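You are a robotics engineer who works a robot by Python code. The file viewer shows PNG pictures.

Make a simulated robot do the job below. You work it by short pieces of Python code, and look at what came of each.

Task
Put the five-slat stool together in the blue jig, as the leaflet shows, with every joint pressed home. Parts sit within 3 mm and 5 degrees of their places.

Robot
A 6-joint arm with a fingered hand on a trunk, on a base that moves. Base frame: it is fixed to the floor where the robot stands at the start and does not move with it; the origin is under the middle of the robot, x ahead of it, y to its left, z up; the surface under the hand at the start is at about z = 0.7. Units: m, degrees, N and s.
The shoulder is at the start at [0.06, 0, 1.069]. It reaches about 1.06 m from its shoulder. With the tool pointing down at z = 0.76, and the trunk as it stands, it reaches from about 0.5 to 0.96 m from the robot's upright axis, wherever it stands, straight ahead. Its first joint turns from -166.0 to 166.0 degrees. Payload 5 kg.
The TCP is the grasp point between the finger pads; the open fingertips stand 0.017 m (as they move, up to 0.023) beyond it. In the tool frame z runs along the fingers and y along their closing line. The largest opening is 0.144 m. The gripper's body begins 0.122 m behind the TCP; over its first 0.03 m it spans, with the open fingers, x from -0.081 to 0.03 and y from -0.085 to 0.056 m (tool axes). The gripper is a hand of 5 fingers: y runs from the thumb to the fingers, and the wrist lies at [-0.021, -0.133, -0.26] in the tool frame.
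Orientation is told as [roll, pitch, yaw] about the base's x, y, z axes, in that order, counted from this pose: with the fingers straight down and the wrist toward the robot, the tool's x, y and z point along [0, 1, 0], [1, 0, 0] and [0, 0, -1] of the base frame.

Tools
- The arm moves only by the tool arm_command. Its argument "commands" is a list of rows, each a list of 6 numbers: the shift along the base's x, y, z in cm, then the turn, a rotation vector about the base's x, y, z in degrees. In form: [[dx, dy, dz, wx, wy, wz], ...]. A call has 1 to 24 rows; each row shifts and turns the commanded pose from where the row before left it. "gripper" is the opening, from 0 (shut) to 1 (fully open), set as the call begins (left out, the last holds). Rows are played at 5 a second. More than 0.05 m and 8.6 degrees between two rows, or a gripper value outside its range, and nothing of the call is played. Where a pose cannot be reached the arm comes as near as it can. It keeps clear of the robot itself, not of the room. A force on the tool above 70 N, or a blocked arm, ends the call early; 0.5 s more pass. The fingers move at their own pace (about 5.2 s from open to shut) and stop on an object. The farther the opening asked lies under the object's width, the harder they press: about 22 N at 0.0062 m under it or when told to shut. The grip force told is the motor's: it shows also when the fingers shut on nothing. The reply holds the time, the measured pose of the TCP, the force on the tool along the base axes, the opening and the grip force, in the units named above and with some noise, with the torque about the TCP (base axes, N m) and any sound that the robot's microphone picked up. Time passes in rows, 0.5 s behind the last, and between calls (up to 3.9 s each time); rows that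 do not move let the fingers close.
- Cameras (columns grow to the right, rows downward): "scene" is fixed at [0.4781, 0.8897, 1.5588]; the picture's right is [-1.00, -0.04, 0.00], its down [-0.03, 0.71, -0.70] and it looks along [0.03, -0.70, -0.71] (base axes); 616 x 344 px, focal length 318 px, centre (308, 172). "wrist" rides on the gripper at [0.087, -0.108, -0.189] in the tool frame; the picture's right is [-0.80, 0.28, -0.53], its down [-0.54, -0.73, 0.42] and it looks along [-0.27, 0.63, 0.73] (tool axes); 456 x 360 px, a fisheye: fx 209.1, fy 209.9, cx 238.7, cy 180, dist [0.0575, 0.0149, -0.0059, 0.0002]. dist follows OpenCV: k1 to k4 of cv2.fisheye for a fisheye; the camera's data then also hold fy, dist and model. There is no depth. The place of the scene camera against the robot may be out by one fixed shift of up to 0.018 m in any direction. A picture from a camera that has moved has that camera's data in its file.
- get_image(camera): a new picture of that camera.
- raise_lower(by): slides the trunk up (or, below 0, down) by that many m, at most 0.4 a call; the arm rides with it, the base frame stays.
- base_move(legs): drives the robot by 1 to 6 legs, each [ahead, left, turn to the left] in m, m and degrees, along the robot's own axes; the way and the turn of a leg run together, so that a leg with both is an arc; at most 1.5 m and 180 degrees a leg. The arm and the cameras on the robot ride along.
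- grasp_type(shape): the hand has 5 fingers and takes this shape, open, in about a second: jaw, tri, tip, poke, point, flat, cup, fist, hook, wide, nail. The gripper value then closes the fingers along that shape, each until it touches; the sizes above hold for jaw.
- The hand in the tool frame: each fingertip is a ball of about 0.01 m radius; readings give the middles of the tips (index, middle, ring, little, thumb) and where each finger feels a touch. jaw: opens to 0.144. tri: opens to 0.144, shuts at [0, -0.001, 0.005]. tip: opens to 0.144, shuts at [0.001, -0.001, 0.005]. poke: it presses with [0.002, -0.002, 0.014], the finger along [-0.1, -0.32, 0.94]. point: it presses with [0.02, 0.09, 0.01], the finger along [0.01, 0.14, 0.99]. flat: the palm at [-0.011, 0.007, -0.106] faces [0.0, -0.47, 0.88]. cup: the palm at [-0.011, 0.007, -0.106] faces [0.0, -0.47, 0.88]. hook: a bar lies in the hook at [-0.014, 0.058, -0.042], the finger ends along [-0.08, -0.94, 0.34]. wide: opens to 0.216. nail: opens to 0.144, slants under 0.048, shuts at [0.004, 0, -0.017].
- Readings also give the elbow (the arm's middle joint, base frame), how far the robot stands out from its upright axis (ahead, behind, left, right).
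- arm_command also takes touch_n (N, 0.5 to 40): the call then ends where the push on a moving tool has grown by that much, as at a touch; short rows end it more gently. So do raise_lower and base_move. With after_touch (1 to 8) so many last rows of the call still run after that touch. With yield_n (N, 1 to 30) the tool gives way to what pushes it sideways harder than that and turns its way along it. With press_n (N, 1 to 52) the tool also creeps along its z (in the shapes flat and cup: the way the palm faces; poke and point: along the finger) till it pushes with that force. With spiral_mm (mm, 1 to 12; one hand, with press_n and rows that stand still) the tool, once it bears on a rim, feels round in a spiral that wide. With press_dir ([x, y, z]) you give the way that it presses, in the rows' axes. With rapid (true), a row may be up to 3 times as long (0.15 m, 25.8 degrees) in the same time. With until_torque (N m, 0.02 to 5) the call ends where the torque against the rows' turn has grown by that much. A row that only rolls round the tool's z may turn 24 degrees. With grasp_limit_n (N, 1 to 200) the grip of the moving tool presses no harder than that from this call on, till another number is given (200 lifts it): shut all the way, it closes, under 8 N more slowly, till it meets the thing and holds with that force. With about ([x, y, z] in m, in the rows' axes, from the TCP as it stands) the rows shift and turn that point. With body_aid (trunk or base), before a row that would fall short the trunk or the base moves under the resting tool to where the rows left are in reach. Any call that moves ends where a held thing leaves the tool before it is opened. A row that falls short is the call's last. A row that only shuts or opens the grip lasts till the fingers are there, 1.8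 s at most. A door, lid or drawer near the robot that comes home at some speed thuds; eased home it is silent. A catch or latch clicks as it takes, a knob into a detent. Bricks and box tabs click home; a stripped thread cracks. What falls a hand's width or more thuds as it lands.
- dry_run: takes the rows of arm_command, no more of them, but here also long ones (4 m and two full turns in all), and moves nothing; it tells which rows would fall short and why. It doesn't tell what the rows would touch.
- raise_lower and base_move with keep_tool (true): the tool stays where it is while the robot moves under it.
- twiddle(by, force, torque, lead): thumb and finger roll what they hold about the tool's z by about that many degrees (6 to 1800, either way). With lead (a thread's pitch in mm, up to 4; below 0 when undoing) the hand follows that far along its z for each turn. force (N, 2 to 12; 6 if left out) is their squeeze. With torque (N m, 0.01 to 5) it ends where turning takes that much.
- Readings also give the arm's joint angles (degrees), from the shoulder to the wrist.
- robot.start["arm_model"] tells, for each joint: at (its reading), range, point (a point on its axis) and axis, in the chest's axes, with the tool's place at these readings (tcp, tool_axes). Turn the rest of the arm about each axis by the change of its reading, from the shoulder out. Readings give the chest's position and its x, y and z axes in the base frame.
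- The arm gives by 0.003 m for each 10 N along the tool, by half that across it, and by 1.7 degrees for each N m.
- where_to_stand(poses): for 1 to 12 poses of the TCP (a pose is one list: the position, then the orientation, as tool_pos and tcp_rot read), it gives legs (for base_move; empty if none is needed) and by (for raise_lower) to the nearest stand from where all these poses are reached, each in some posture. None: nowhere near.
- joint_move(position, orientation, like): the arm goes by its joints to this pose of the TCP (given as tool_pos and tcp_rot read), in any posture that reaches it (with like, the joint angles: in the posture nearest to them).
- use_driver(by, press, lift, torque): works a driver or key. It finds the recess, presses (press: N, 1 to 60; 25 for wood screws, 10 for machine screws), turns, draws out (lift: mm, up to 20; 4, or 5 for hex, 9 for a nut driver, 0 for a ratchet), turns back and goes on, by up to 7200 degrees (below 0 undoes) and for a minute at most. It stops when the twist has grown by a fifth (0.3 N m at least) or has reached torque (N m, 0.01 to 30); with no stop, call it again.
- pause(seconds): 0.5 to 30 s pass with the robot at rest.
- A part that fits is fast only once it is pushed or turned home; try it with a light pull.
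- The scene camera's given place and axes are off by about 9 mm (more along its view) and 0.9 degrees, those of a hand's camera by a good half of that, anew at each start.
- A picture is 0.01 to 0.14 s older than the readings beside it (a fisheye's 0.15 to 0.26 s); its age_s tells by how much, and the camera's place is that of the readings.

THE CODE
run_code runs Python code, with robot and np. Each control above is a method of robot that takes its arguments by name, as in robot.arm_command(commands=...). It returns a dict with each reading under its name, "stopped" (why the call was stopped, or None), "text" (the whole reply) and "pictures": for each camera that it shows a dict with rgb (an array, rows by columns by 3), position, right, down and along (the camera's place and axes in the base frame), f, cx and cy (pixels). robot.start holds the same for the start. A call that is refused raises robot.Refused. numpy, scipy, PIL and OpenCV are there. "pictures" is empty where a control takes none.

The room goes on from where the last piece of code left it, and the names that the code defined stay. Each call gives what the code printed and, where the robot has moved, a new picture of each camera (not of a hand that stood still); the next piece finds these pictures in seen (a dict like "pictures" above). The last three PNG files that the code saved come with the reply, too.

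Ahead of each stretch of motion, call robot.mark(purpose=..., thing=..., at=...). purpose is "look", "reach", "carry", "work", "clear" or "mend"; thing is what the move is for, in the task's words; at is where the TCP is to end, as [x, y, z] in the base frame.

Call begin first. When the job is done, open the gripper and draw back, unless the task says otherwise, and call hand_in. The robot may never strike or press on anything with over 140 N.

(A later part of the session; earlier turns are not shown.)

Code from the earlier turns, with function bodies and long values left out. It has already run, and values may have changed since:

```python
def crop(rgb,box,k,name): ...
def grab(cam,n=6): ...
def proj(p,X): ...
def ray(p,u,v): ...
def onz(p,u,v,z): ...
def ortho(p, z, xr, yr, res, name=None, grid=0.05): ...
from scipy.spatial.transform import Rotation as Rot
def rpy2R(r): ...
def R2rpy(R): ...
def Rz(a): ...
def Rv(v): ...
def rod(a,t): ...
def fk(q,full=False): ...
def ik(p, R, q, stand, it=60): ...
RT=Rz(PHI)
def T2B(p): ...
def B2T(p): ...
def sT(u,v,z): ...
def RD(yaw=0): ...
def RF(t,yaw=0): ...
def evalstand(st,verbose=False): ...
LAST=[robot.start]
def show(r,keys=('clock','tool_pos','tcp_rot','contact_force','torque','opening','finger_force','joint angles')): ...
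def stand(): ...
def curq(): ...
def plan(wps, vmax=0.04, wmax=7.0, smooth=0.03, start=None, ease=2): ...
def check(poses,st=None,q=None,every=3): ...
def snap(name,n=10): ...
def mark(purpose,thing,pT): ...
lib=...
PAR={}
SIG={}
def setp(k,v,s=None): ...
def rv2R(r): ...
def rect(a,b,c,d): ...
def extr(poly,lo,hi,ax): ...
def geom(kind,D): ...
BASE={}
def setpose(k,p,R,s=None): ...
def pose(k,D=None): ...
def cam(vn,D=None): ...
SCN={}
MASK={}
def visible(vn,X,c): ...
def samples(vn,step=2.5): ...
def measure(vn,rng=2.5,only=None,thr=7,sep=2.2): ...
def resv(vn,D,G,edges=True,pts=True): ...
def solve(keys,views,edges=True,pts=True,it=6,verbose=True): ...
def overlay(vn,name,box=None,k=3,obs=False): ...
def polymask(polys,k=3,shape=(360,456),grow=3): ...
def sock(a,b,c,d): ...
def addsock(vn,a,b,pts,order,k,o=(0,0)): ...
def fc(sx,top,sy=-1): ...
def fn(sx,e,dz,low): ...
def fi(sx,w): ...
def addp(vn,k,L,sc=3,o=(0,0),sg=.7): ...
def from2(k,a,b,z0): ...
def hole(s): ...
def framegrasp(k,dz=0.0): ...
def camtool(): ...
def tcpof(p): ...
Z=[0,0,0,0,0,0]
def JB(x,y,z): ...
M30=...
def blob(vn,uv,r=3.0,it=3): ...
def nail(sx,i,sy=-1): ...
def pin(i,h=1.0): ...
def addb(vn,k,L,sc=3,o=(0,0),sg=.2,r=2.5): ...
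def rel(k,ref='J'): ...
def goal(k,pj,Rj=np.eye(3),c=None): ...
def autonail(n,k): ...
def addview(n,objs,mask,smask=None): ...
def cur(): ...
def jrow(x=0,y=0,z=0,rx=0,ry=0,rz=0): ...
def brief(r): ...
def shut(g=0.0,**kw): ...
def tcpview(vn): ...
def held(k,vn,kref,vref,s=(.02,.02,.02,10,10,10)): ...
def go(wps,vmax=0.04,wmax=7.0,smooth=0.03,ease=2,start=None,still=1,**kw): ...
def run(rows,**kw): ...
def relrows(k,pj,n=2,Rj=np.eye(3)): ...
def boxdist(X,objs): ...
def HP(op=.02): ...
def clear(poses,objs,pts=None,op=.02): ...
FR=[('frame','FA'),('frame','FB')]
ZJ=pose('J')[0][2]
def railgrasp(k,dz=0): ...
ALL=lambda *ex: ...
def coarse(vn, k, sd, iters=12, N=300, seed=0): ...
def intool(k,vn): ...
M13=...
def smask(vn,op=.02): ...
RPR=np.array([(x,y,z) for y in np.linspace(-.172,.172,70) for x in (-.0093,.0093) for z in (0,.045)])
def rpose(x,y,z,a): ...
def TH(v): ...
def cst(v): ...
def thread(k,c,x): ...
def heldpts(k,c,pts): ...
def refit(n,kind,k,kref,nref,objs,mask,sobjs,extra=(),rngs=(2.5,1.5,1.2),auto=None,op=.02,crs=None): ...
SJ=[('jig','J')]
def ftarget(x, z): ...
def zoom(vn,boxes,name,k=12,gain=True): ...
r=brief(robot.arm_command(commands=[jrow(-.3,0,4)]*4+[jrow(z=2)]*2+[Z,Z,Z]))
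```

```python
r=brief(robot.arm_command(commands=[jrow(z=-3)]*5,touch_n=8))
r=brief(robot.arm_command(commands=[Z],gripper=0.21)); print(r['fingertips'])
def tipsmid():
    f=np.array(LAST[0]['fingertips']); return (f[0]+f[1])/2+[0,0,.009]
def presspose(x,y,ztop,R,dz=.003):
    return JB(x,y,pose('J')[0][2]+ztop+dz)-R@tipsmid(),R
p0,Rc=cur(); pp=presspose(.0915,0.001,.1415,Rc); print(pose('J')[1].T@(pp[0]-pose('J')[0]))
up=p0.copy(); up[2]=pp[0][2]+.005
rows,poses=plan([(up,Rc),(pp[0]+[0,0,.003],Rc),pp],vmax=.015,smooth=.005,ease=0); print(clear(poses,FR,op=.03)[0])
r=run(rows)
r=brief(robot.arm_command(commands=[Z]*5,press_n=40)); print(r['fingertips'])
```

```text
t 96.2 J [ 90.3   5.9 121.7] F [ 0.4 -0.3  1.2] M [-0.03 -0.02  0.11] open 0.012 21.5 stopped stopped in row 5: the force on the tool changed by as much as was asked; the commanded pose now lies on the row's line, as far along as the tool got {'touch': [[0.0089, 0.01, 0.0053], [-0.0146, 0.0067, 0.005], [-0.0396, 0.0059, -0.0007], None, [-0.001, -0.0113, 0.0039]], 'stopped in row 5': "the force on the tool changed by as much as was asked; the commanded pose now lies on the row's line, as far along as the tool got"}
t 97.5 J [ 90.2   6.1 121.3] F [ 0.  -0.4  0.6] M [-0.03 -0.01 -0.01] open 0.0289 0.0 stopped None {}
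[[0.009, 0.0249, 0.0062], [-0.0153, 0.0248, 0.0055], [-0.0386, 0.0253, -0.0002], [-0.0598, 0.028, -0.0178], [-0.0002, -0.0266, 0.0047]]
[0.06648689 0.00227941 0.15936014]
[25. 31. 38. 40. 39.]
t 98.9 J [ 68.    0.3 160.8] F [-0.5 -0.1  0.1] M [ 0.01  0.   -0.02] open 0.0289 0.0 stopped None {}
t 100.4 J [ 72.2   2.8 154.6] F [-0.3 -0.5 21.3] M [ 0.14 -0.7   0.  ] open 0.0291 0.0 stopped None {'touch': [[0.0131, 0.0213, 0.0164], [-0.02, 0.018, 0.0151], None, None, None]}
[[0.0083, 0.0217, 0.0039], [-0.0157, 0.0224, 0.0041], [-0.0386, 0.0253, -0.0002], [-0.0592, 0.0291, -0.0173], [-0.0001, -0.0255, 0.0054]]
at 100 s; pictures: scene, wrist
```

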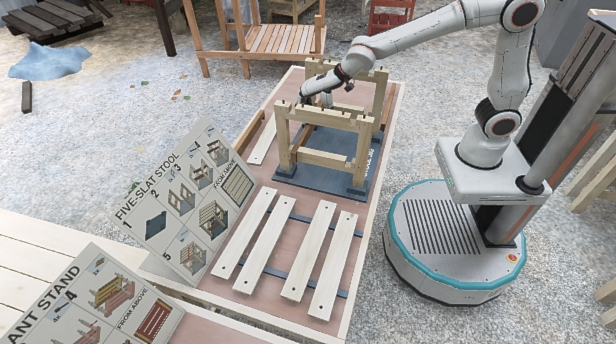

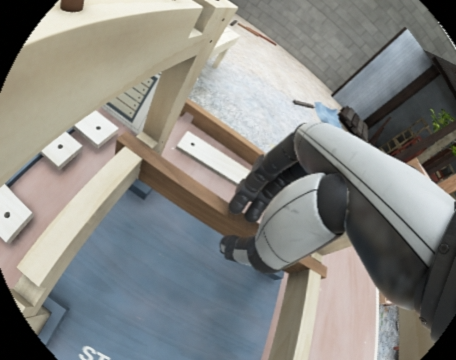

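```python
print(r['text'])
r=brief(robot.arm_command(commands=[Z]*5,press_n=42)); print(r['contact_force'],r['fingertips'])
snap('27'); setpose('RLF',JB(.0915,.001,ZJ+.0967),pose('J')[1],[.003,.003,.005,2,2,1])
M20=M13|M30
addview('27',ALL('R0')+FR+[('rail','RLF')],M20); SCN['S27']=SJ+FR+[('rail','RLF')]; MASK['S27']=smask('S27')
for rg in (3,2,1.2):
    for v in ('W27','S27'): measure(v,rg)
    solve(['RLF','nW27'],['W27','S27'],verbose=rg<1.3)
print(rel('RLF'))
zoom('W27',[(105,130,160,190),(270,240,335,300)],'a.png')
```

```text
clock: 100.4
tool_pos: [0.4733, -0.0712, 0.8568]
tcp_rot: [1.7, -2.5, -13.7]
contact_force: [-1.8, 0.3, 34.8]
mean force: [-0.46, -0.42, 21.34]
torque: [-0.07, -0.71, 0.0]
opening: 0.0291
finger_force: 0.0
shape: jaw
fingertips: [[0.0083, 0.0217, 0.0039], [-0.0157, 0.0224, 0.0041], [-0.0386, 0.0253, -0.0002], [-0.0592, 0.0291, -0.0173], [-0.0001, -0.0255, 0.0054]]
touch: [[0.0131, 0.0213, 0.0164], [-0.02, 0.018, 0.0151], -, -, -]
joint angles: [2.7, 7.9, 0.0, 106.6, -20.7, 31.1, 13.2]
elbow: [-0.0637, -0.0499, 1.2487]
joints allow a turn about the tool's z of: [130.0, 0.0]
trunk travel left (down, up): [-0.309, 0.281]
robot x, y, heading: [-0.2118, -0.0409, 0.1]
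stands out: [0.757, 0.319, 0.319, 0.319]
chest position: [-0.2111, -0.0441, 0.8991]
chest axes: [[1.0, 0.0028, 0.0011], [-0.0028, 1.0, -0.0005], [-0.0011, 0.0005, 1.0]]
t 101.9 J [ 69.8   2.7 153.9] F [-7.8 -1.9 41.3] M [ 0.04 -0.79 -0.01] open 0.0294 0.1 stopped None {'touch': [[0.0139, 0.0242, 0.0174], [-0.019, 0.0201, 0.0152], None, None, None]}
[-10.5, 1.8, 40.7] [[0.008, 0.0227, 0.0049], [-0.0167, 0.0241, 0.0043], [-0.0386, 0.0253, -0.0002], [-0.0592, 0.0291, -0.0173], [-0.0001, -0.0255, 0.0054]]
cost 128.1 n 1325
RLF T [0.4933 0.0602 0.7991] eul [-0.25 -0.07 -1.46] sd [0.53 0.57 0.69 0.43 0.39 0.35]
nW27 [ 0.0004  0.0006  0.001   0.1173 -0.096  -0.1514] sd [0.0002 0.     0.     0.0221 0.0249 0.0294]
(array([0.09098881, 0.0013096 , 0.09690849]), array([-0.24695881, -0.07389985, -0.24504203]))
at 102 s; pictures: scene, wrist, a.png
```

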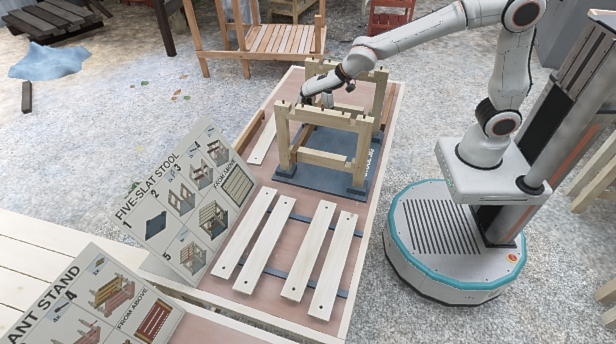

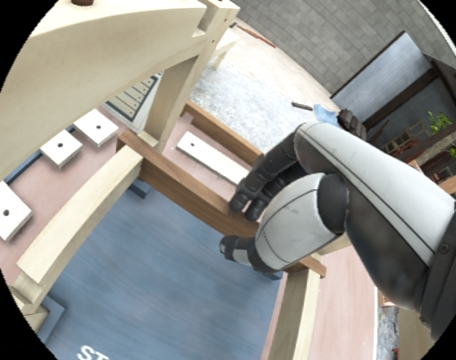

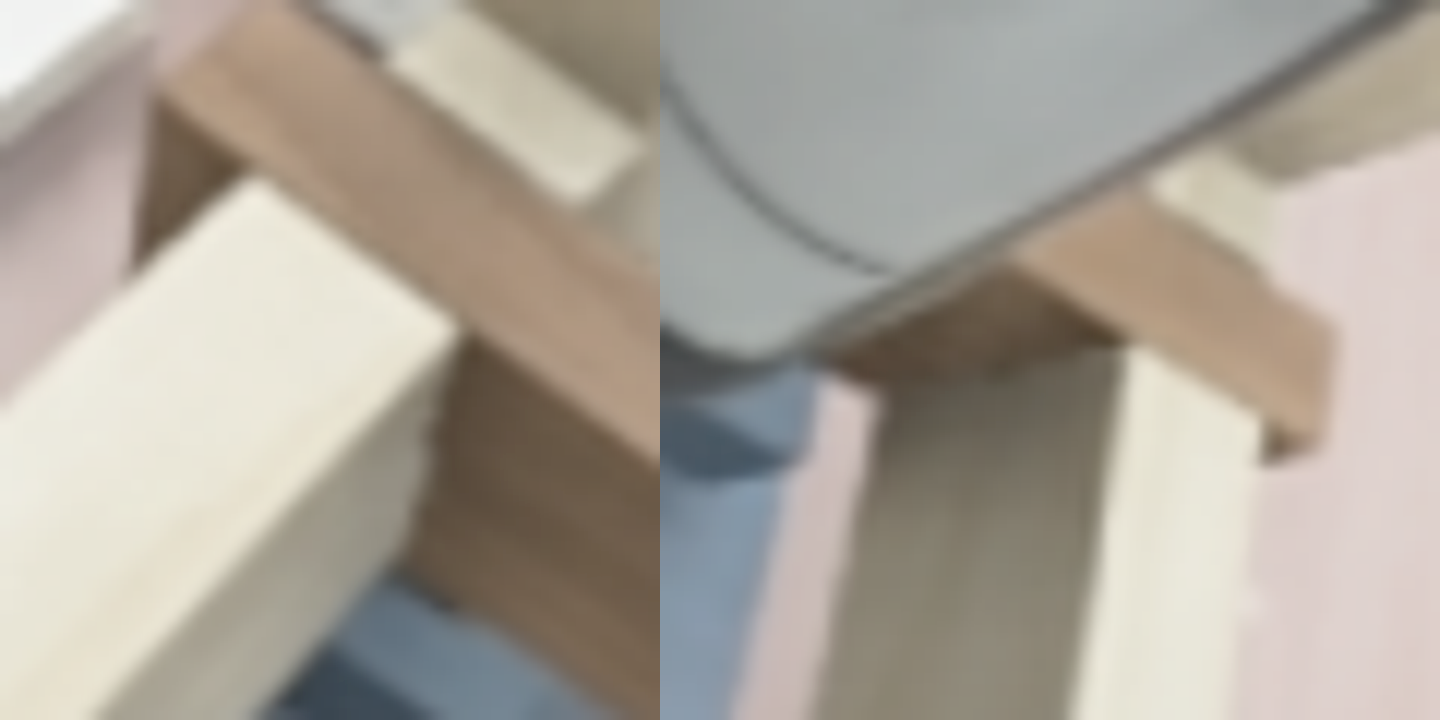

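```python
r=brief(robot.arm_command(commands=[jrow(z=7)]*4))
p1=JB(.0915,.0055,ZJ+.134); up=p1.copy(); up[2]=ZJ+.165
r=go([(up,Rc),(p1,Rc)],vmax=.014,smooth=.005,ease=0,still=0)
r=shut()
r=brief(robot.arm_command(commands=[jrow(z=2)]*2+[Z,Z,Z])); print(r['contact_force'])
```

```text
t 103.2 J [ 69.5   1.5 158.7] F [-0.5 -0.1  0.1] M [-0.04  0.03  0.04] open 0.0304 0.0 stopped None {}
t 104.5 J [ 90.7   6.7 133.8] F [ 1.5 -0.2  0. ] M [-0.03  0.02 -0.03] open 0.0286 0.0 stopped None {}
t 106.0 J [ 90.9   5.9 133.1] F [ 0.1 -0.2  0.2] M [0.   0.02 0.12] open 0.0127 22.0 stopped None {'touch': [[0.0093, 0.0097, 0.0056], [-0.0151, 0.0081, 0.0045], [-0.039, 0.0064, 0.0009], None, [-0.0005, -0.0102, 0.0037]]}
[[0.0074, 0.017, 0.0061], [-0.0151, 0.016, 0.0049], [-0.0394, 0.0139, 0.0007], [-0.0604, 0.0142, -0.0166], [0.0005, -0.0183, 0.0033]]
t 107.1 J [ 90.9   4.7 136.5] F [-0.3  0.4 -1.1] M [-0.    0.04  0.13] open 0.0127 22.0 stopped None {'touch': [[0.0083, 0.0102, 0.0061], [-0.0143, 0.0079, 0.0042], [-0.0389, 0.0068, 0.001], None, [0.0002, -0.0106, 0.004]]}
[-0.3, 0.0, -1.1]
at 107 s; pictures: scene, wrist
```

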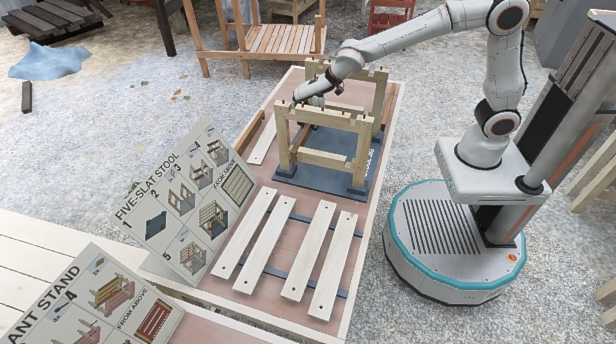

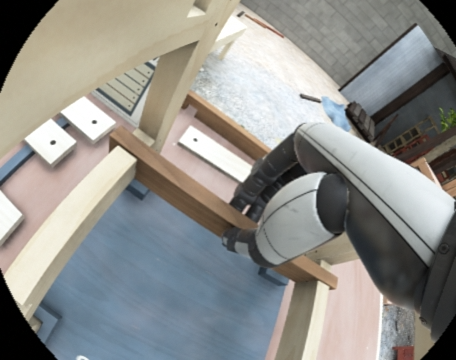

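```python
r=brief(robot.arm_command(commands=[jrow(z=-2.2)]*5+[Z,Z]))
mark('clear','first low rail',B2T(JB(.06,0,ZJ+.38)))
r=brief(robot.arm_command(commands=[jrow(z=3)]*2+[Z,Z],gripper=0.23))
def railgrasp(k,dz=0):
    p,R=pose(k); yaw=Rot.from_matrix(RT.T@R).as_euler('xyz',degrees=True)[2]
    return p+R@np.array([0,.005,0])+[0,0,PAR['rail'][2]-.012+dz],RD(yaw+4.5)
pg,Rg=railgrasp('R1')
W=[(JB(.07,-.005,ZJ+.30),Rc),(JB(.04,-.05,ZJ+.385),Rc),(JB(-.04,-.23,ZJ+.385),Rg),(pg+[0,0,.18],Rg),(pg+[0,0,.045],Rg)]
STOOL=FR+[('rail','RLF')]; STAT=ALL('R0')
rows,poses=plan(W,ease=1); print(len(rows)); check(poses); print(clear(poses,STOOL+STAT,op=.033)[0])
```

```text
t 108.6 J [ 91.5   5.7 132.8] F [-1.8 -1.8  9.8] M [0.03 0.1  0.12] open 0.0123 21.4 stopped None {'touch': [[0.0088, 0.0089, 0.0058], [-0.0145, 0.0076, 0.0045], [-0.0384, 0.0063, -0.0001], None, [-0.0012, -0.0097, 0.004]]}
t 109.9 J [ 92.1   7.4 132.4] F [-0.1  0.1  0.1] M [ 0.01 -0.01 -0.03] open 0.0312 0.1 stopped None {}
22
0 [0.491 0.065 0.855] [  3.  12. 101. -20.  36.  10.] 0.0 0.074 3
3 [0.476 0.056 0.973] [  3.   6.  92. -22.  54.   0.] 0.0 0.101 6
6 [0.444 0.013 1.076] [  8.   1.  83. -22.  70. -12.] 0.0 0.101 5
9 [ 0.394 -0.09   1.087] [ 21.  -8.  90. -15.  71. -27.] 0.0 0.109 6
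12 [ 0.348 -0.189  1.063] [ 36. -12.  98.  -5.  71. -45.] 0.0 0.111 5
15 [ 0.314 -0.263  0.976] [ 49. -13. 110.   8.  62. -61.] 0.0 0.104 6
18 [ 0.291 -0.316  0.879] [ 58.  -8. 120.  21.  53. -77.] 0.0 0.096 5
21 [ 0.291 -0.316  0.779] [ 58.  -1. 128.  37.  39. -89.] 0.0 0.076 4
[  4.  35.  49.  57.  51.  54.  60.  49.  46.  46.  50.  70.  83.  97. 120. 144. 146. 145. 118.  79.  40.  22.]
at 110 s; pictures: scene, wrist
```

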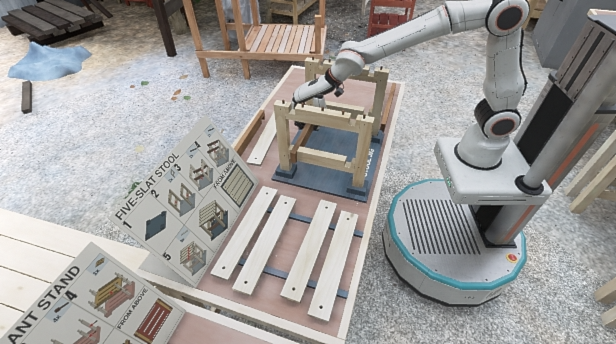

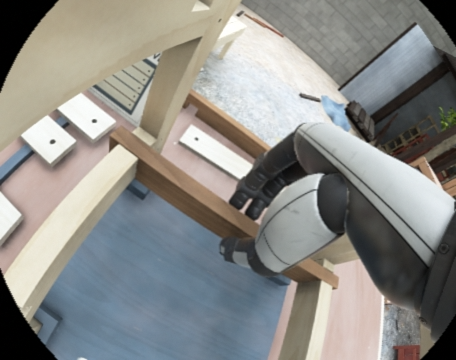

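```python
mark('reach','second low rail',B2T(pg))
W=[(cur()[0]+[0,0,.05],Rc)]+W
r=go(W,ease=1,still=2,vmax=.042)
def relocate(n,kind,k,knew,objs,mask,crs=None):
    snap(n); p,R=pose(k); setpose(knew,p,R,[.02,.02,.001,.1,.1,5]); addview(n,objs+[(kind,knew)],mask); SIG['nW'+n][:]=[.002]*3+[.4]*3
    for rg in (4,2.5,1.5,1.2):
        measure('W'+n,rg); solve([knew,'nW'+n],['W'+n],verbose=rg<1.3)
    print('moved',np.round((pose(knew)[0]-p)*1000,1))
relocate('28','rail','R1','R1b',ALL('R1')+STOOL,M20)
overlay('W28','a.png')
```

```text
t 115.5 J [-100.9 -379.3   76.7] F [ 0.3 -0.  -0.4] M [-0.01  0.03  0.01] open 0.0317 0.1 stopped None {}
cost 72.0 n 997
R1b T [ 0.2907 -0.3216  0.7017] eul [-0.02 -0.03 -3.  ] sd [0.28 0.32 0.53 0.1  0.09 0.07]
nW28 [-0.0004 -0.0007  0.0012  0.0146 -0.1019  0.0064] sd [0.0001 0.0001 0.0002 0.0447 0.0318 0.026 ]
moved [ 0.3 -0.6  0.3]
at 116 s; pictures: scene, wrist, a.png
```

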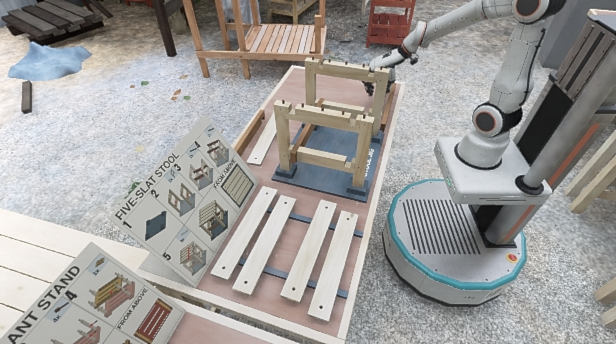

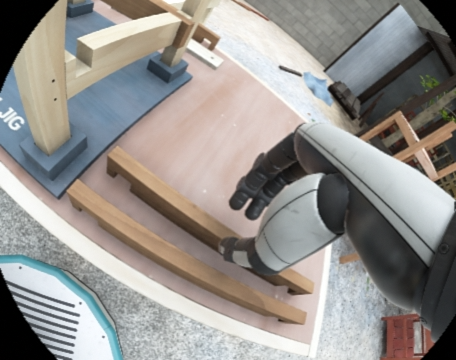

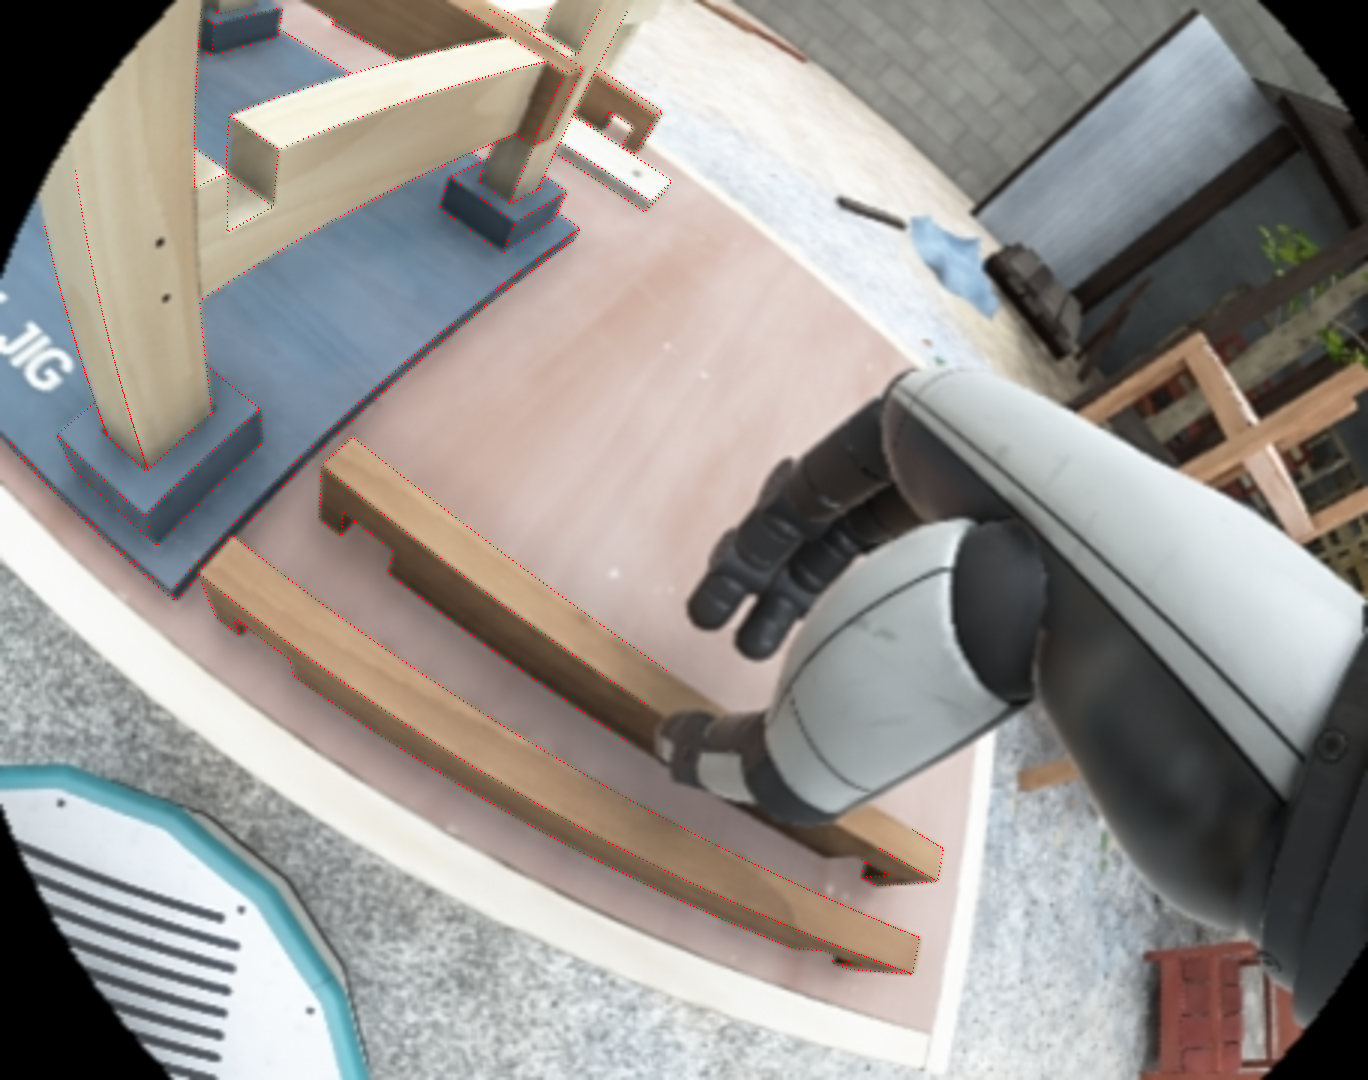

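```python
pg,Rg=railgrasp('R1b')
r=go([(pg,Rg)],vmax=.015,ease=1,start=tcpview('W28'),still=0)
r=shut()
def gripfit(n,kind,k,knew,objs,mask):
    snap(n); p,R=pose(k); setpose(knew,p,R,[.02,.02,.005,3,5,5]); addview(n,objs+[(kind,knew)],mask); coarse('W'+n,knew,[.002,.002,.001,.5,1,2])
    for rg in (2,1.2):
        measure('W'+n,rg); solve([knew,'nW'+n],['W'+n],verbose=rg<1.3)
    print('in tool',intool(knew,'W'+n))
STAT=ALL('R1')
gripfit('29','rail','R1b','R1c',STAT+STOOL,M13)
c=tcpview('W29'); top=goal('R1c',[.04,0,.352],Rz(52),c=c)
W=[(c[0]+[0,0,.08],c[1]),(T2B([.34,-.29,1.075]),RD(30)),(JB(0,-.2,ZJ+.39),RD(42)),top]
rows,poses=plan(W,ease=2,start=c); print(len(rows)); check(poses); print(*clear(poses,STOOL+STAT,heldpts('R1c',c,RPR)),sep='\n')
```

```text
t 116.6 J [-103.4 -377.1   31.1] F [0.7 0.2 0.2] M [0.02 0.01 0.01] open 0.0317 0.1 stopped None {}
t 118.3 J [-103.2 -377.    30.9] F [-0.1  0.   0.3] M [ 0.02 -0.03  0.06] open 0.0128 21.6 stopped None {'touch': [[0.0092, 0.0084, 0.0063], [-0.014, 0.0058, 0.0043], [-0.0378, 0.0037, 0.0003], None, [-0.0005, -0.0118, 0.0044]]}
[[0.0075, 0.0162, 0.0059], [-0.0152, 0.0144, 0.0047], [-0.0384, 0.0119, 0.0004], [-0.0607, 0.0135, -0.0171], [-0.0002, -0.0205, 0.0044]]
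coarse R1c [-0.7  0.6  0.1 -0.1  1.  -1.5] 0.74
cost 75.0 n 1006
R1c T [ 0.2897 -0.3209  0.7019] eul [-0.08  1.32 -4.36] sd [0.48 0.48 0.72 0.33 0.31 0.23]
nW29 [-0.0001  0.0005  0.0002 -0.0824 -0.0407  0.0051] sd [0.0001 0.0001 0.0002 0.0599 0.0349 0.0267]
in tool (array([ -1.3,  -5.9, -31.7]), array([-0.28,  1.47, -5.77]))
20
0 [ 0.291 -0.315  0.747] [ 58.   2. 130.  45.  36. -95.] 0.0 0.069 3
3 [ 0.298 -0.311  0.852] [ 57.  -5. 121.  26.  51. -84.] 0.0 0.096 7
6 [ 0.32  -0.3    0.969] [ 56.  -3. 102.  14.  76. -90.] 0.0 0.123 8
9 [ 0.344 -0.277  1.073] [ 53.   3.  80.   4.  98. -98.] 0.0 0.104 6
12 [ 0.387 -0.169  1.089] [ 39.   4.  77.   3.  97. -93.] 0.0 0.1 5
15 [ 0.415 -0.054  1.089] [ 26.   6.  75.   4.  94. -87.] 0.0 0.097 4
18 [0.435 0.051 1.086] [ 15.  11.  70.   4.  92. -83.] 0.0 0.091 3
19 [0.438 0.064 1.086] [ 14.  12.  69.   4.  91. -82.] 0.0 0.089 1
[ 15.  24.  58.  96. 136. 167. 168. 167. 170. 161. 131. 100.  72.  52.  49.  48.  65.  95. 115. 116.]
[22. 27. 47. 50. 48. 45. 41. 40. 40. 39. 22. 25. 29. 32. 32. 30. 30. 29. 43. 46.]
at 118 s; pictures: scene, wrist
```

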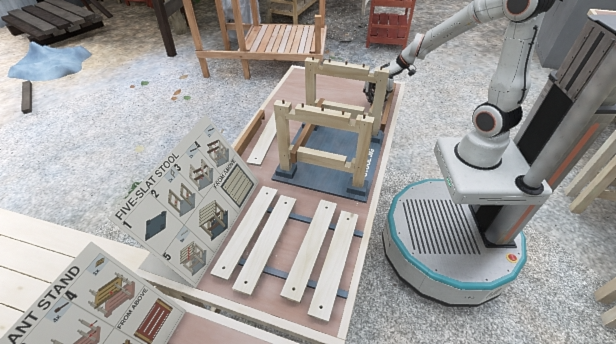

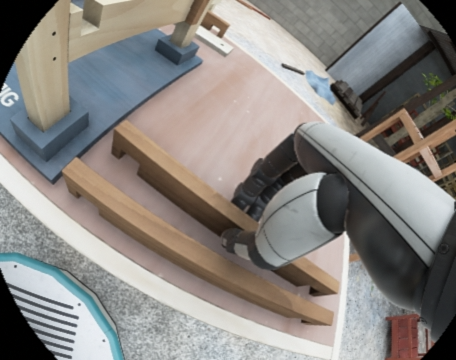

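```python
mark('carry','second low rail',B2T(JB(-.092,0.005,ZJ+.13)))
W[1]=(T2B([.34,-.305,1.08]),RD(30))
r=go(W,ease=2,start=c,still=2)
snap('30'); refit('30','rail','R1d','R1c','29',STAT+STOOL,M13,SJ+STOOL)
c=tcpview('W30'); W=thread('R1d',c,-.092); rows,poses=plan(W,vmax=.025,wmax=4.9,smooth=.012,start=c,ease=2); print(len(rows)); check(poses); print(*clear(poses,STOOL,heldpts('R1d',c,RPR)),sep='\n')
overlay('W30','a.png')
```

```text
t 123.7 J [ 32.1   0.9 383.5] F [ 0.3  0.1 -1.3] M [ 0.   -0.01  0.02] open 0.0125 21.7 stopped None {'touch': [[0.0097, 0.0083, 0.0052], [-0.0157, 0.0063, 0.0053], [-0.0395, 0.0044, 0.0002], None, [-0.0011, -0.0116, 0.0042]]}
cost 93.0 n 1290
R1d T [0.4427 0.0558 1.0552] eul [-0.42 -0.35 50.98] sd [0.37 0.39 0.28 0.16 0.2  0.09]
nW30 [ 0.0022 -0.0017  0.0015  0.0815 -0.0612 -0.1014] sd [0.0002 0.0002 0.0002 0.0379 0.0385 0.0248]
rel R1d [ 40.4  -4.1 353. ] [-0.42 -0.35 52.19]
in tool (array([ -1.5,  -6.7, -31.9]), array([-0.39,  1.02, -5.39]))
21
0 [0.437 0.06  1.079] [ 14.  12.  70.   4.  90. -83.] 0.0 0.09 1
3 [0.437 0.062 1.015] [ 14.  10.  81.  10.  80. -84.] 0.0 0.102 4
6 [0.437 0.064 0.943] [ 14.  10.  91.  16.  70. -86.] 0.0 0.109 3
9 [0.439 0.093 0.917] [  9.   8.  97.  16.  55. -67.] 0.0 0.103 8
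12 [0.412 0.106 0.912] [  3.   1. 106.   7.  44. -40.] 0.0 0.084 10
15 [0.384 0.087 0.907] [  0.  -6. 114.  -9.  39. -12.] 0.0 0.072 9
18 [0.324 0.069 0.898] [ -5. -16. 125. -28.  41.  17.] 0.0 0.07 8
20 [0.311 0.069 0.883] [ -6. -17. 128. -29.  40.  20.] 0.0001 0.067 1
[116. 108.  95.  83.  71.  65.  61.  60.  59.  49.  43.  44.  44.  48.  58.  68.  69.  63.  58.  58.  58.]
[41. 30. 24. 22. 23. 21. 23. 25. 22. 24. 23. 20. 28. 35. 33. 31. 29. 26. 22. 14.  7.]
at 124 s; pictures: scene, wrist, a.png
```

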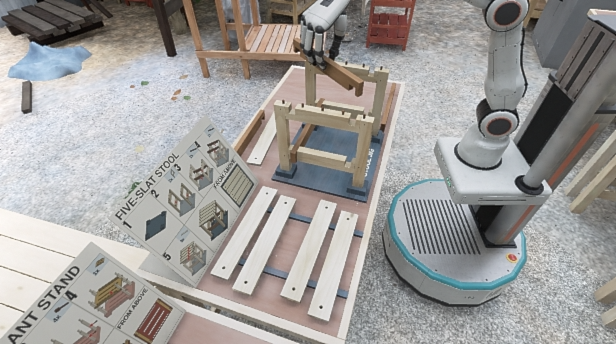

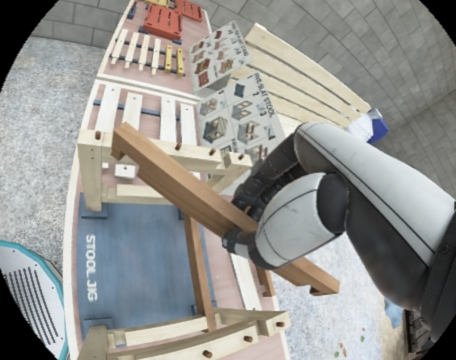

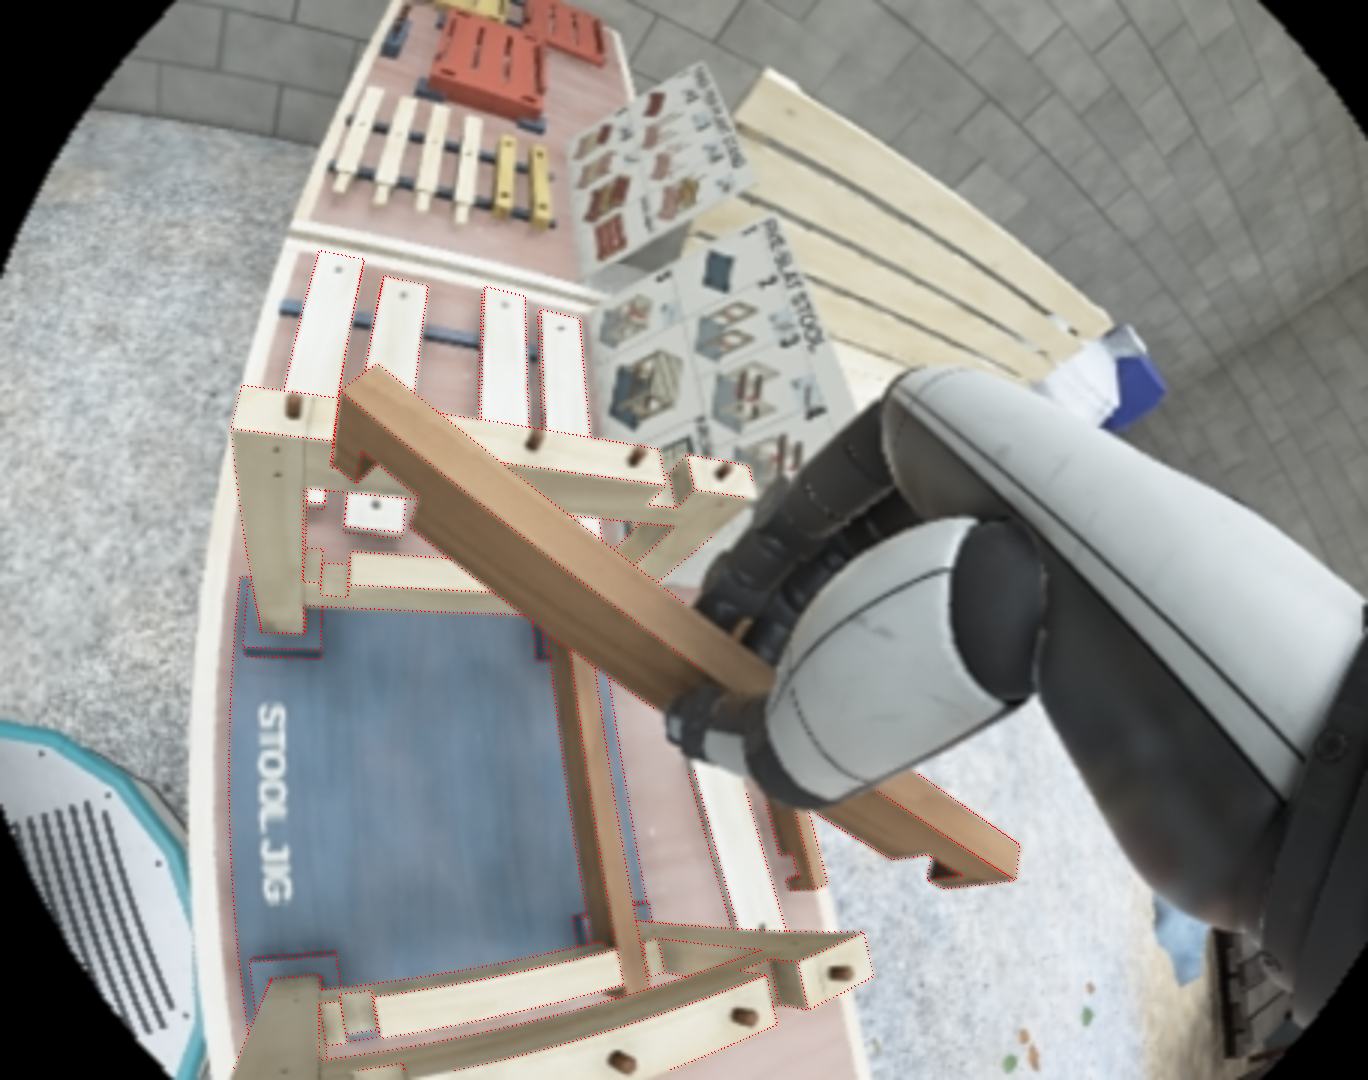

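```python
rows,poses=plan(W,vmax=.025,wmax=4.9,smooth=.012,ease=2); r=run(rows); r=brief(robot.pause(seconds=.5))
snap('31'); refit('31','rail','R1e','R1d','30',STAT+STOOL,M13,SJ+STOOL,extra=['FA','FB'])
def ends(k,zf,x):
    # offsets (mm) of the part's two joints from the frames' own joints: [dx,dy,z of part bottom] for the left and the right end
    pJ,RJ=pose('J'); p,R=pose(k); out=[]
    for s,f in ((1,'FA'),(-1,'FB')):
        a=RJ.T@(p+R@np.array([0,s*.1453,0])-pJ); b=RJ.T@(pose(f)[0]+pose(f)[1]@np.array([x,0,zf])-pJ); out.append(np.round((a-b)*1000,1))
    return out
print(ends('R1e',.1304,-.0917))
overlay('W31','a.png');overlay('S31','b.png',(320,80,400,190),11)
```

```text
t 129.1 J [-89.5   9.  180.4] F [-1.4  0.2 -1.4] M [0. 0. 0.] open 0.0117 21.7 stopped None {'touch': [[0.0089, 0.0085, 0.0048], [-0.015, 0.0062, 0.0054], [-0.0391, 0.005, 0.0006], None, [-0.0015, -0.0119, 0.0046]]}
t 129.6 J [-89.5   9.  180.5] F [ 0.2  0.2 -1.4] M [0.02 0.01 0.  ] open 0.0117 21.6 stopped None {'touch': [[0.0097, 0.0081, 0.0056], [-0.0147, 0.006, 0.005], [-0.0379, 0.0043, -0.0004], None, [-0.0009, -0.0119, 0.0035]]}
cost 117.1 n 1459
R1e T [0.3126 0.065  0.8519] eul [0.84 0.68 0.28] sd [0.5  2.95 1.08 0.51 0.3  0.35]
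nW31 [ 0.0007 -0.0014  0.0007  0.0506 -0.0747 -0.1157] sd [0.0002 0.0002 0.0002 0.0405 0.0367 0.0256]
FA T [0.4059 0.2069 0.7128] eul [ 0.17 -0.01 -1.22] sd [0.29 0.24 0.18 0.06 0.06 0.05]
FB T [ 0.4001 -0.0851  0.7129] eul [-0.17 -0.12 -0.99] sd [0.35 1.   0.45 0.27 0.08 0.18]
rel R1e [-89.8   2.4 149.7] [0.84 0.68 1.49]
rel FA [  0.4 146.2  10.6] [ 0.17 -0.01 -0.01]
rel FB [   0.8 -145.9   10.7] [-0.17 -0.12  0.22]
in tool (array([ -1.9,  -6.5, -31.9]), array([ 0.17,  1.57, -4.33]))
[array([-2.3,  1.8, 10.8]), array([5. , 3. , 6.7])]
at 130 s; pictures: scene, wrist, a.png, b.png
```

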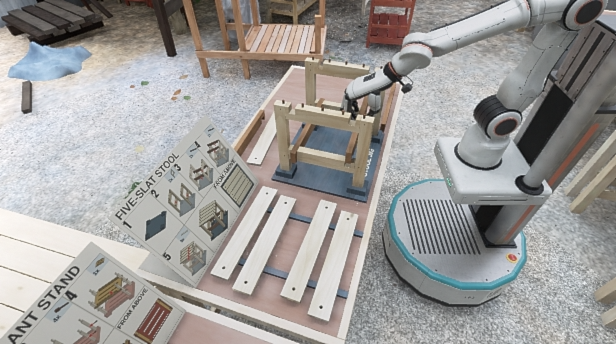

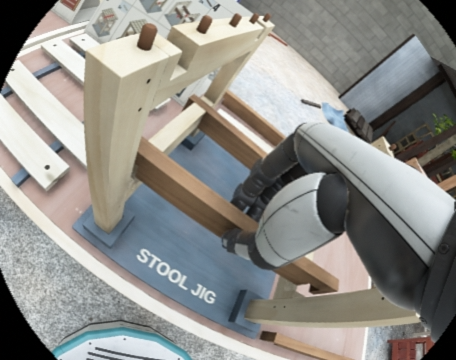

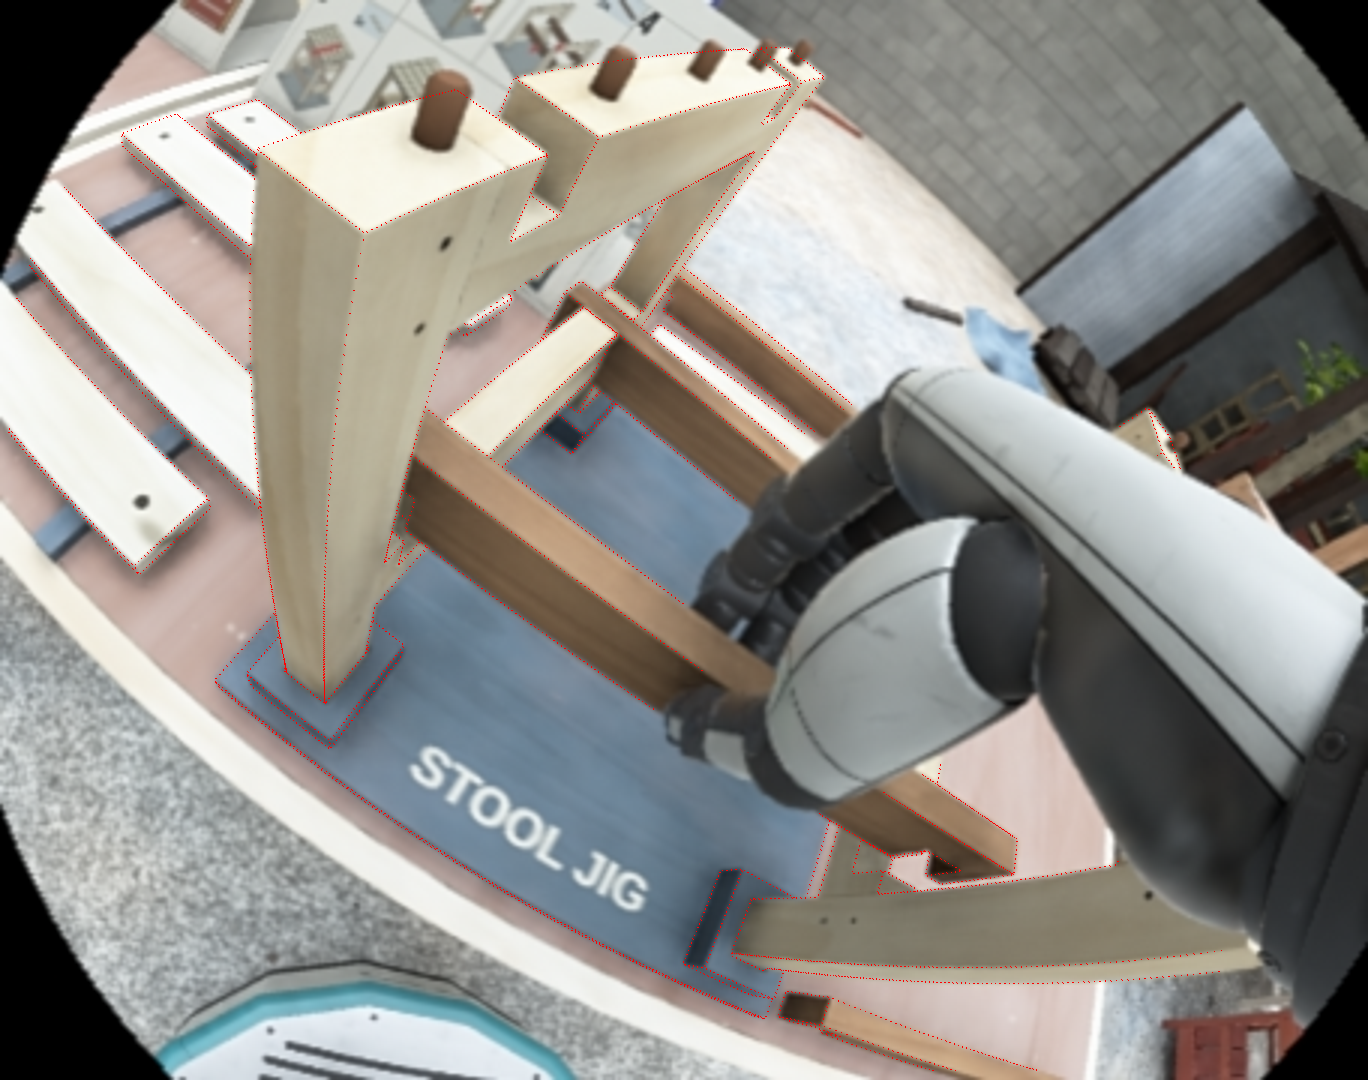

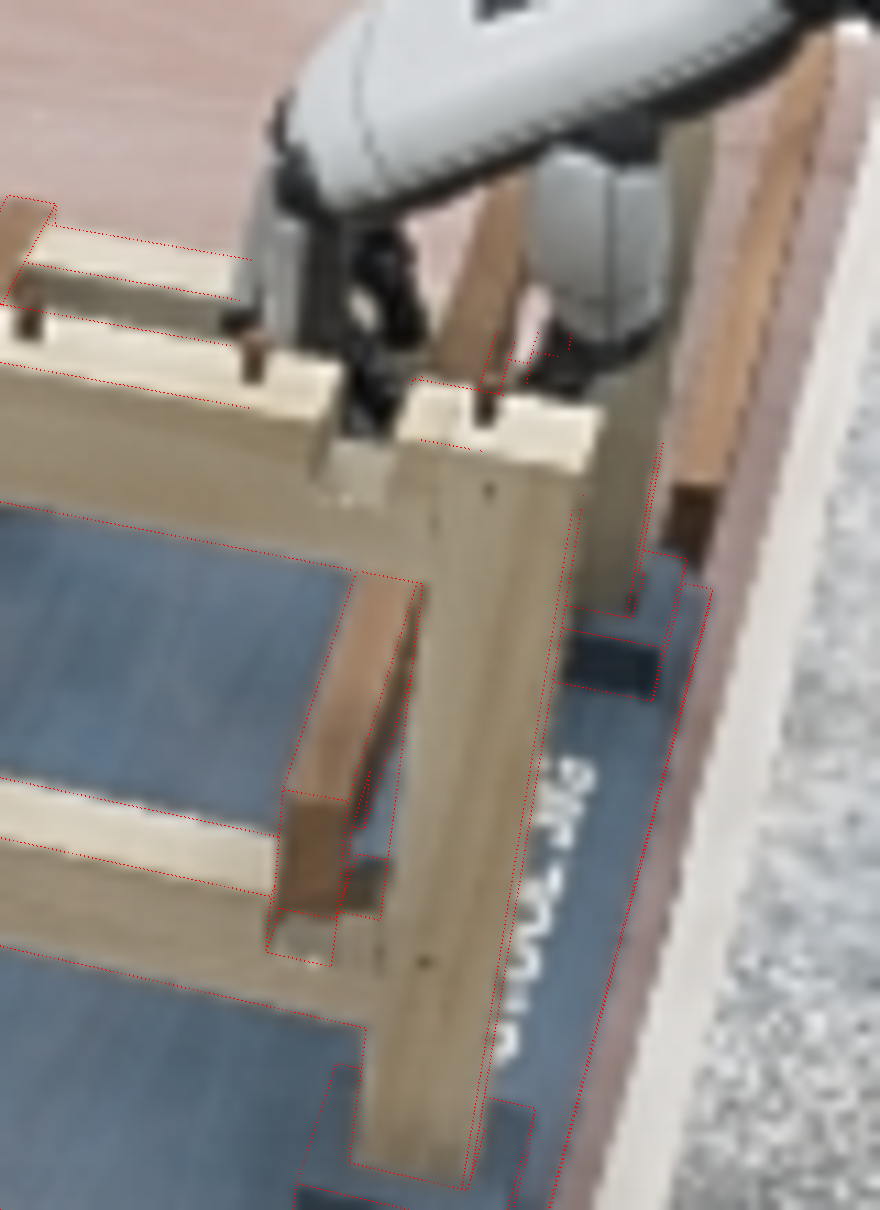

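```python
lib=lib.replace("S=samples(vn); Dn","S=samples(vn,STEP); Dn").replace("thr=7,sep=2.2","thr=6,sep=1.9"); STEP=1.8
exec(lib[lib.index('def measure'):lib.index('def resv')])
def refit(n,kind,k,kref,nref,objs,mask,sobjs,extra=(),rngs=(2.5,1.5,1.2),auto=None,op=.02,crs=None,ps=(.0008,.0005,.0006,.8,.8,1.)):
    held(k,'W'+n,kref,'W'+nref); addview(n,objs+[(kind,k)],mask); MASK['S'+n]=smask('S'+n,op); SCN['S'+n]=sobjs+[(kind,k)]; SIG['nW'+n][:]=[.0015]*3+[.25]*3
    if crs is not None: coarse('W'+n,k,crs)
    for rg in rngs:
        for v in ('W'+n,'S'+n): measure(v,rg)
        if auto: auto(n,k)
        if ps is not None and rg!=rngs[0]:
            a,A=tcpview('W'+nref); b,B=tcpview('W'+n); p,R=pose(kref); M=B@A.T; pn,Rn=pose(k); setpose(k,b+M@(p-a),M@R,ps); PAR[k][:]=np.r_[pn,Rot.from_matrix(Rn@(M@R).T).as_rotvec(degrees=True)]
        solve([k,'nW'+n]+list(extra),['W'+n,'S'+n],verbose=rg==rngs[-1])
    for kk in [k]+[e for e in extra if e in BASE]: a,b=rel(kk); print('rel',kk,np.round(a*1000,1),np.round(b,2))
    print('in tool',intool(k,'W'+n))
for k,s in (('FA',1),('FB',-1)):
    p,R=pose(k); setpose(k,JB(0,s*.1454,ZJ+.0107),pose('J')[1],[.0008,.0008,.0002,.4,.05,.25])
refit('31','rail','R1e','R1d','30',STAT+STOOL,M13,SJ+STOOL,extra=['FA','FB']); print(ends('R1e',.1304,-.0917))
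m,ya,d=ftarget(-.0917,.12); print(m,ya,d)
r=run(relrows('R1e',[m[0],m[1],.1445],2,Rz(ya))+[Z]*3)
snap('32'); refit('32','rail','R1f','R1e','31',STAT+STOOL,M13,SJ+STOOL,extra=['FA','FB']); print(ends('R1f',.1304,-.0917))
```

```text
cost 192.6 n 2337
R1e T [0.3125 0.0649 0.852 ] eul [0.79 0.66 0.25] sd [0.24 0.46 0.38 0.18 0.2  0.13]
nW31 [ 0.0006 -0.0014  0.0008  0.0682 -0.0695 -0.1069] sd [0.0001 0.0002 0.0001 0.0338 0.0251 0.0211]
FA T [0.4056 0.2069 0.7129] eul [ 0.17  0.03 -1.22] sd [0.2  0.18 0.12 0.05 0.03 0.04]
FB T [ 0.3997 -0.0848  0.7128] eul [-0.06 -0.04 -1.01] sd [0.2  0.55 0.18 0.16 0.04 0.12]
rel R1e [-89.9   2.2 149.7] [0.79 0.66 1.46]
rel FA [  0.2 146.1  10.6] [ 0.17  0.03 -0.  ]
rel FB [   0.5 -145.6   10.6] [-0.06 -0.04  0.2 ]
in tool (array([ -1.8,  -6.6, -32. ]), array([ 0.1 ,  1.54, -4.37]))
[array([-2.1,  1.7, 10.7]), array([5.1, 2.8, 6.8])]
[-0.09138075 -0.0000188   0.1306045 ] 0.026477034284333 0.29163270425285864
t 130.6 J [-90.    5.8 175.2] F [ 0.   0.  -1.3] M [ 0.03  0.02 -0.03] open 0.0117 21.4 stopped None {'touch': [[0.0087, 0.0077, 0.0045], [-0.0152, 0.0068, 0.0051], [-0.0382, 0.0035, 0.0001], None, [-0.0014, -0.0123, 0.004]]}
cost 200.6 n 2412
R1f T [0.3115 0.0621 0.8463] eul [-0.21 -0.02 -1.47] sd [0.24 0.47 0.38 0.19 0.19 0.13]
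nW32 [-0.0003 -0.0008  0.0008  0.091   0.0725  0.    ] sd [0.0001 0.0002 0.0001 0.0321 0.0244 0.0186]
FA T [0.4056 0.2069 0.7129] eul [ 0.18  0.04 -1.19] sd [0.2  0.18 0.12 0.04 0.03 0.04]
FB T [ 0.3999 -0.0849  0.7128] eul [-0.09 -0.06 -0.97] sd [0.2  0.56 0.18 0.16 0.04 0.12]
rel R1f [-90.8  -0.6 144.1] [-0.21 -0.02 -0.26]
rel FA [  0.2 146.1  10.7] [0.18 0.04 0.02]
rel FB [   0.6 -145.7   10.6] [-0.09 -0.06  0.24]
in tool (array([ -1.9,  -6.5, -31.9]), array([ 0.16,  1.55, -4.37]))
[array([ 1.3, -1. ,  2.4]), array([-0.2, -0.1,  3.7])]
at 131 s; pictures: scene, wrist
```

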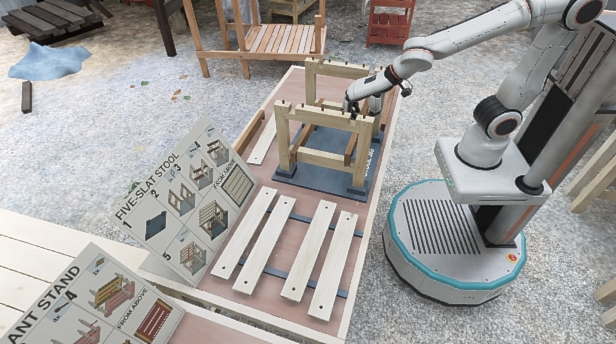

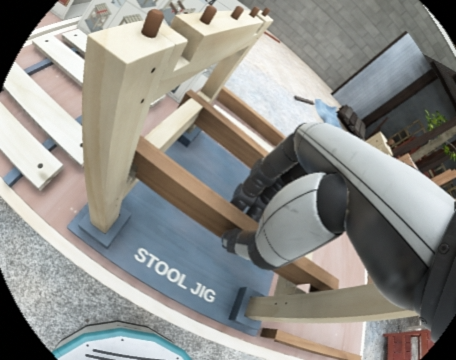

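```python
m,ya,d=ftarget(-.0917,.12)
r=brief(robot.arm_command(commands=relrows('R1f',[m[0],m[1],.141],1,Rz(ya))+[jrow(z=-4)]*12,touch_n=4))
snap('33'); refit('33','rail','R1g','R1f','32',STAT+STOOL,M13,SJ+STOOL,extra=['FA','FB'],rngs=(4,2.5,1.5,1.2)); print(ends('R1g',.1304,-.0917))
```

```text
t 132.8 J [-91.3   7.8 150.7] F [ 0.6 -1.1 -0.7] M [-0.07 -0.02 -0.03] open 0.0123 21.9 stopped stopped in row 8: the force on the tool changed by as much as was asked; the commanded pose now lies on the row's line, as far along as the tool got {'touch': [[0.0091, 0.0083, 0.0053], [-0.0147, 0.0065, 0.0056], [-0.0385, 0.0044, -0.0002], None, [-0.0012, -0.012, 0.0039]], 'stopped in row 8': "the force on the tool changed by as much as was asked; the commanded pose now lies on the row's line, as far along as the tool got"}
cost 189.7 n 2376
R1g T [0.3099 0.0633 0.8215] eul [-0.03  0.04 -1.16] sd [0.25 0.47 0.39 0.2  0.19 0.14]
nW33 [-0.0004 -0.0011 -0.0002  0.0565 -0.1036  0.0021] sd [0.0001 0.0001 0.0001 0.0312 0.0245 0.0194]
FA T [0.4058 0.2068 0.7128] eul [ 0.13  0.03 -1.2 ] sd [0.19 0.17 0.11 0.04 0.03 0.04]
FB T [ 0.3997 -0.0848  0.7128] eul [-0.04 -0.06 -0.96] sd [0.19 0.57 0.16 0.15 0.04 0.11]
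rel R1g [-92.4   0.6 119.3] [-0.03  0.04  0.05]
rel FA [  0.3 146.1  10.6] [0.13 0.03 0.01]
rel FB [   0.5 -145.6   10.6] [-0.04 -0.06  0.25]
in tool (array([ -2. ,  -6.5, -31.9]), array([-0.02,  1.41, -4.56]))
[array([ -1.3,   0.1, -21.8]), array([ -0.9,   1.1, -21.5])]
at 133 s; pictures: scene, wrist
```

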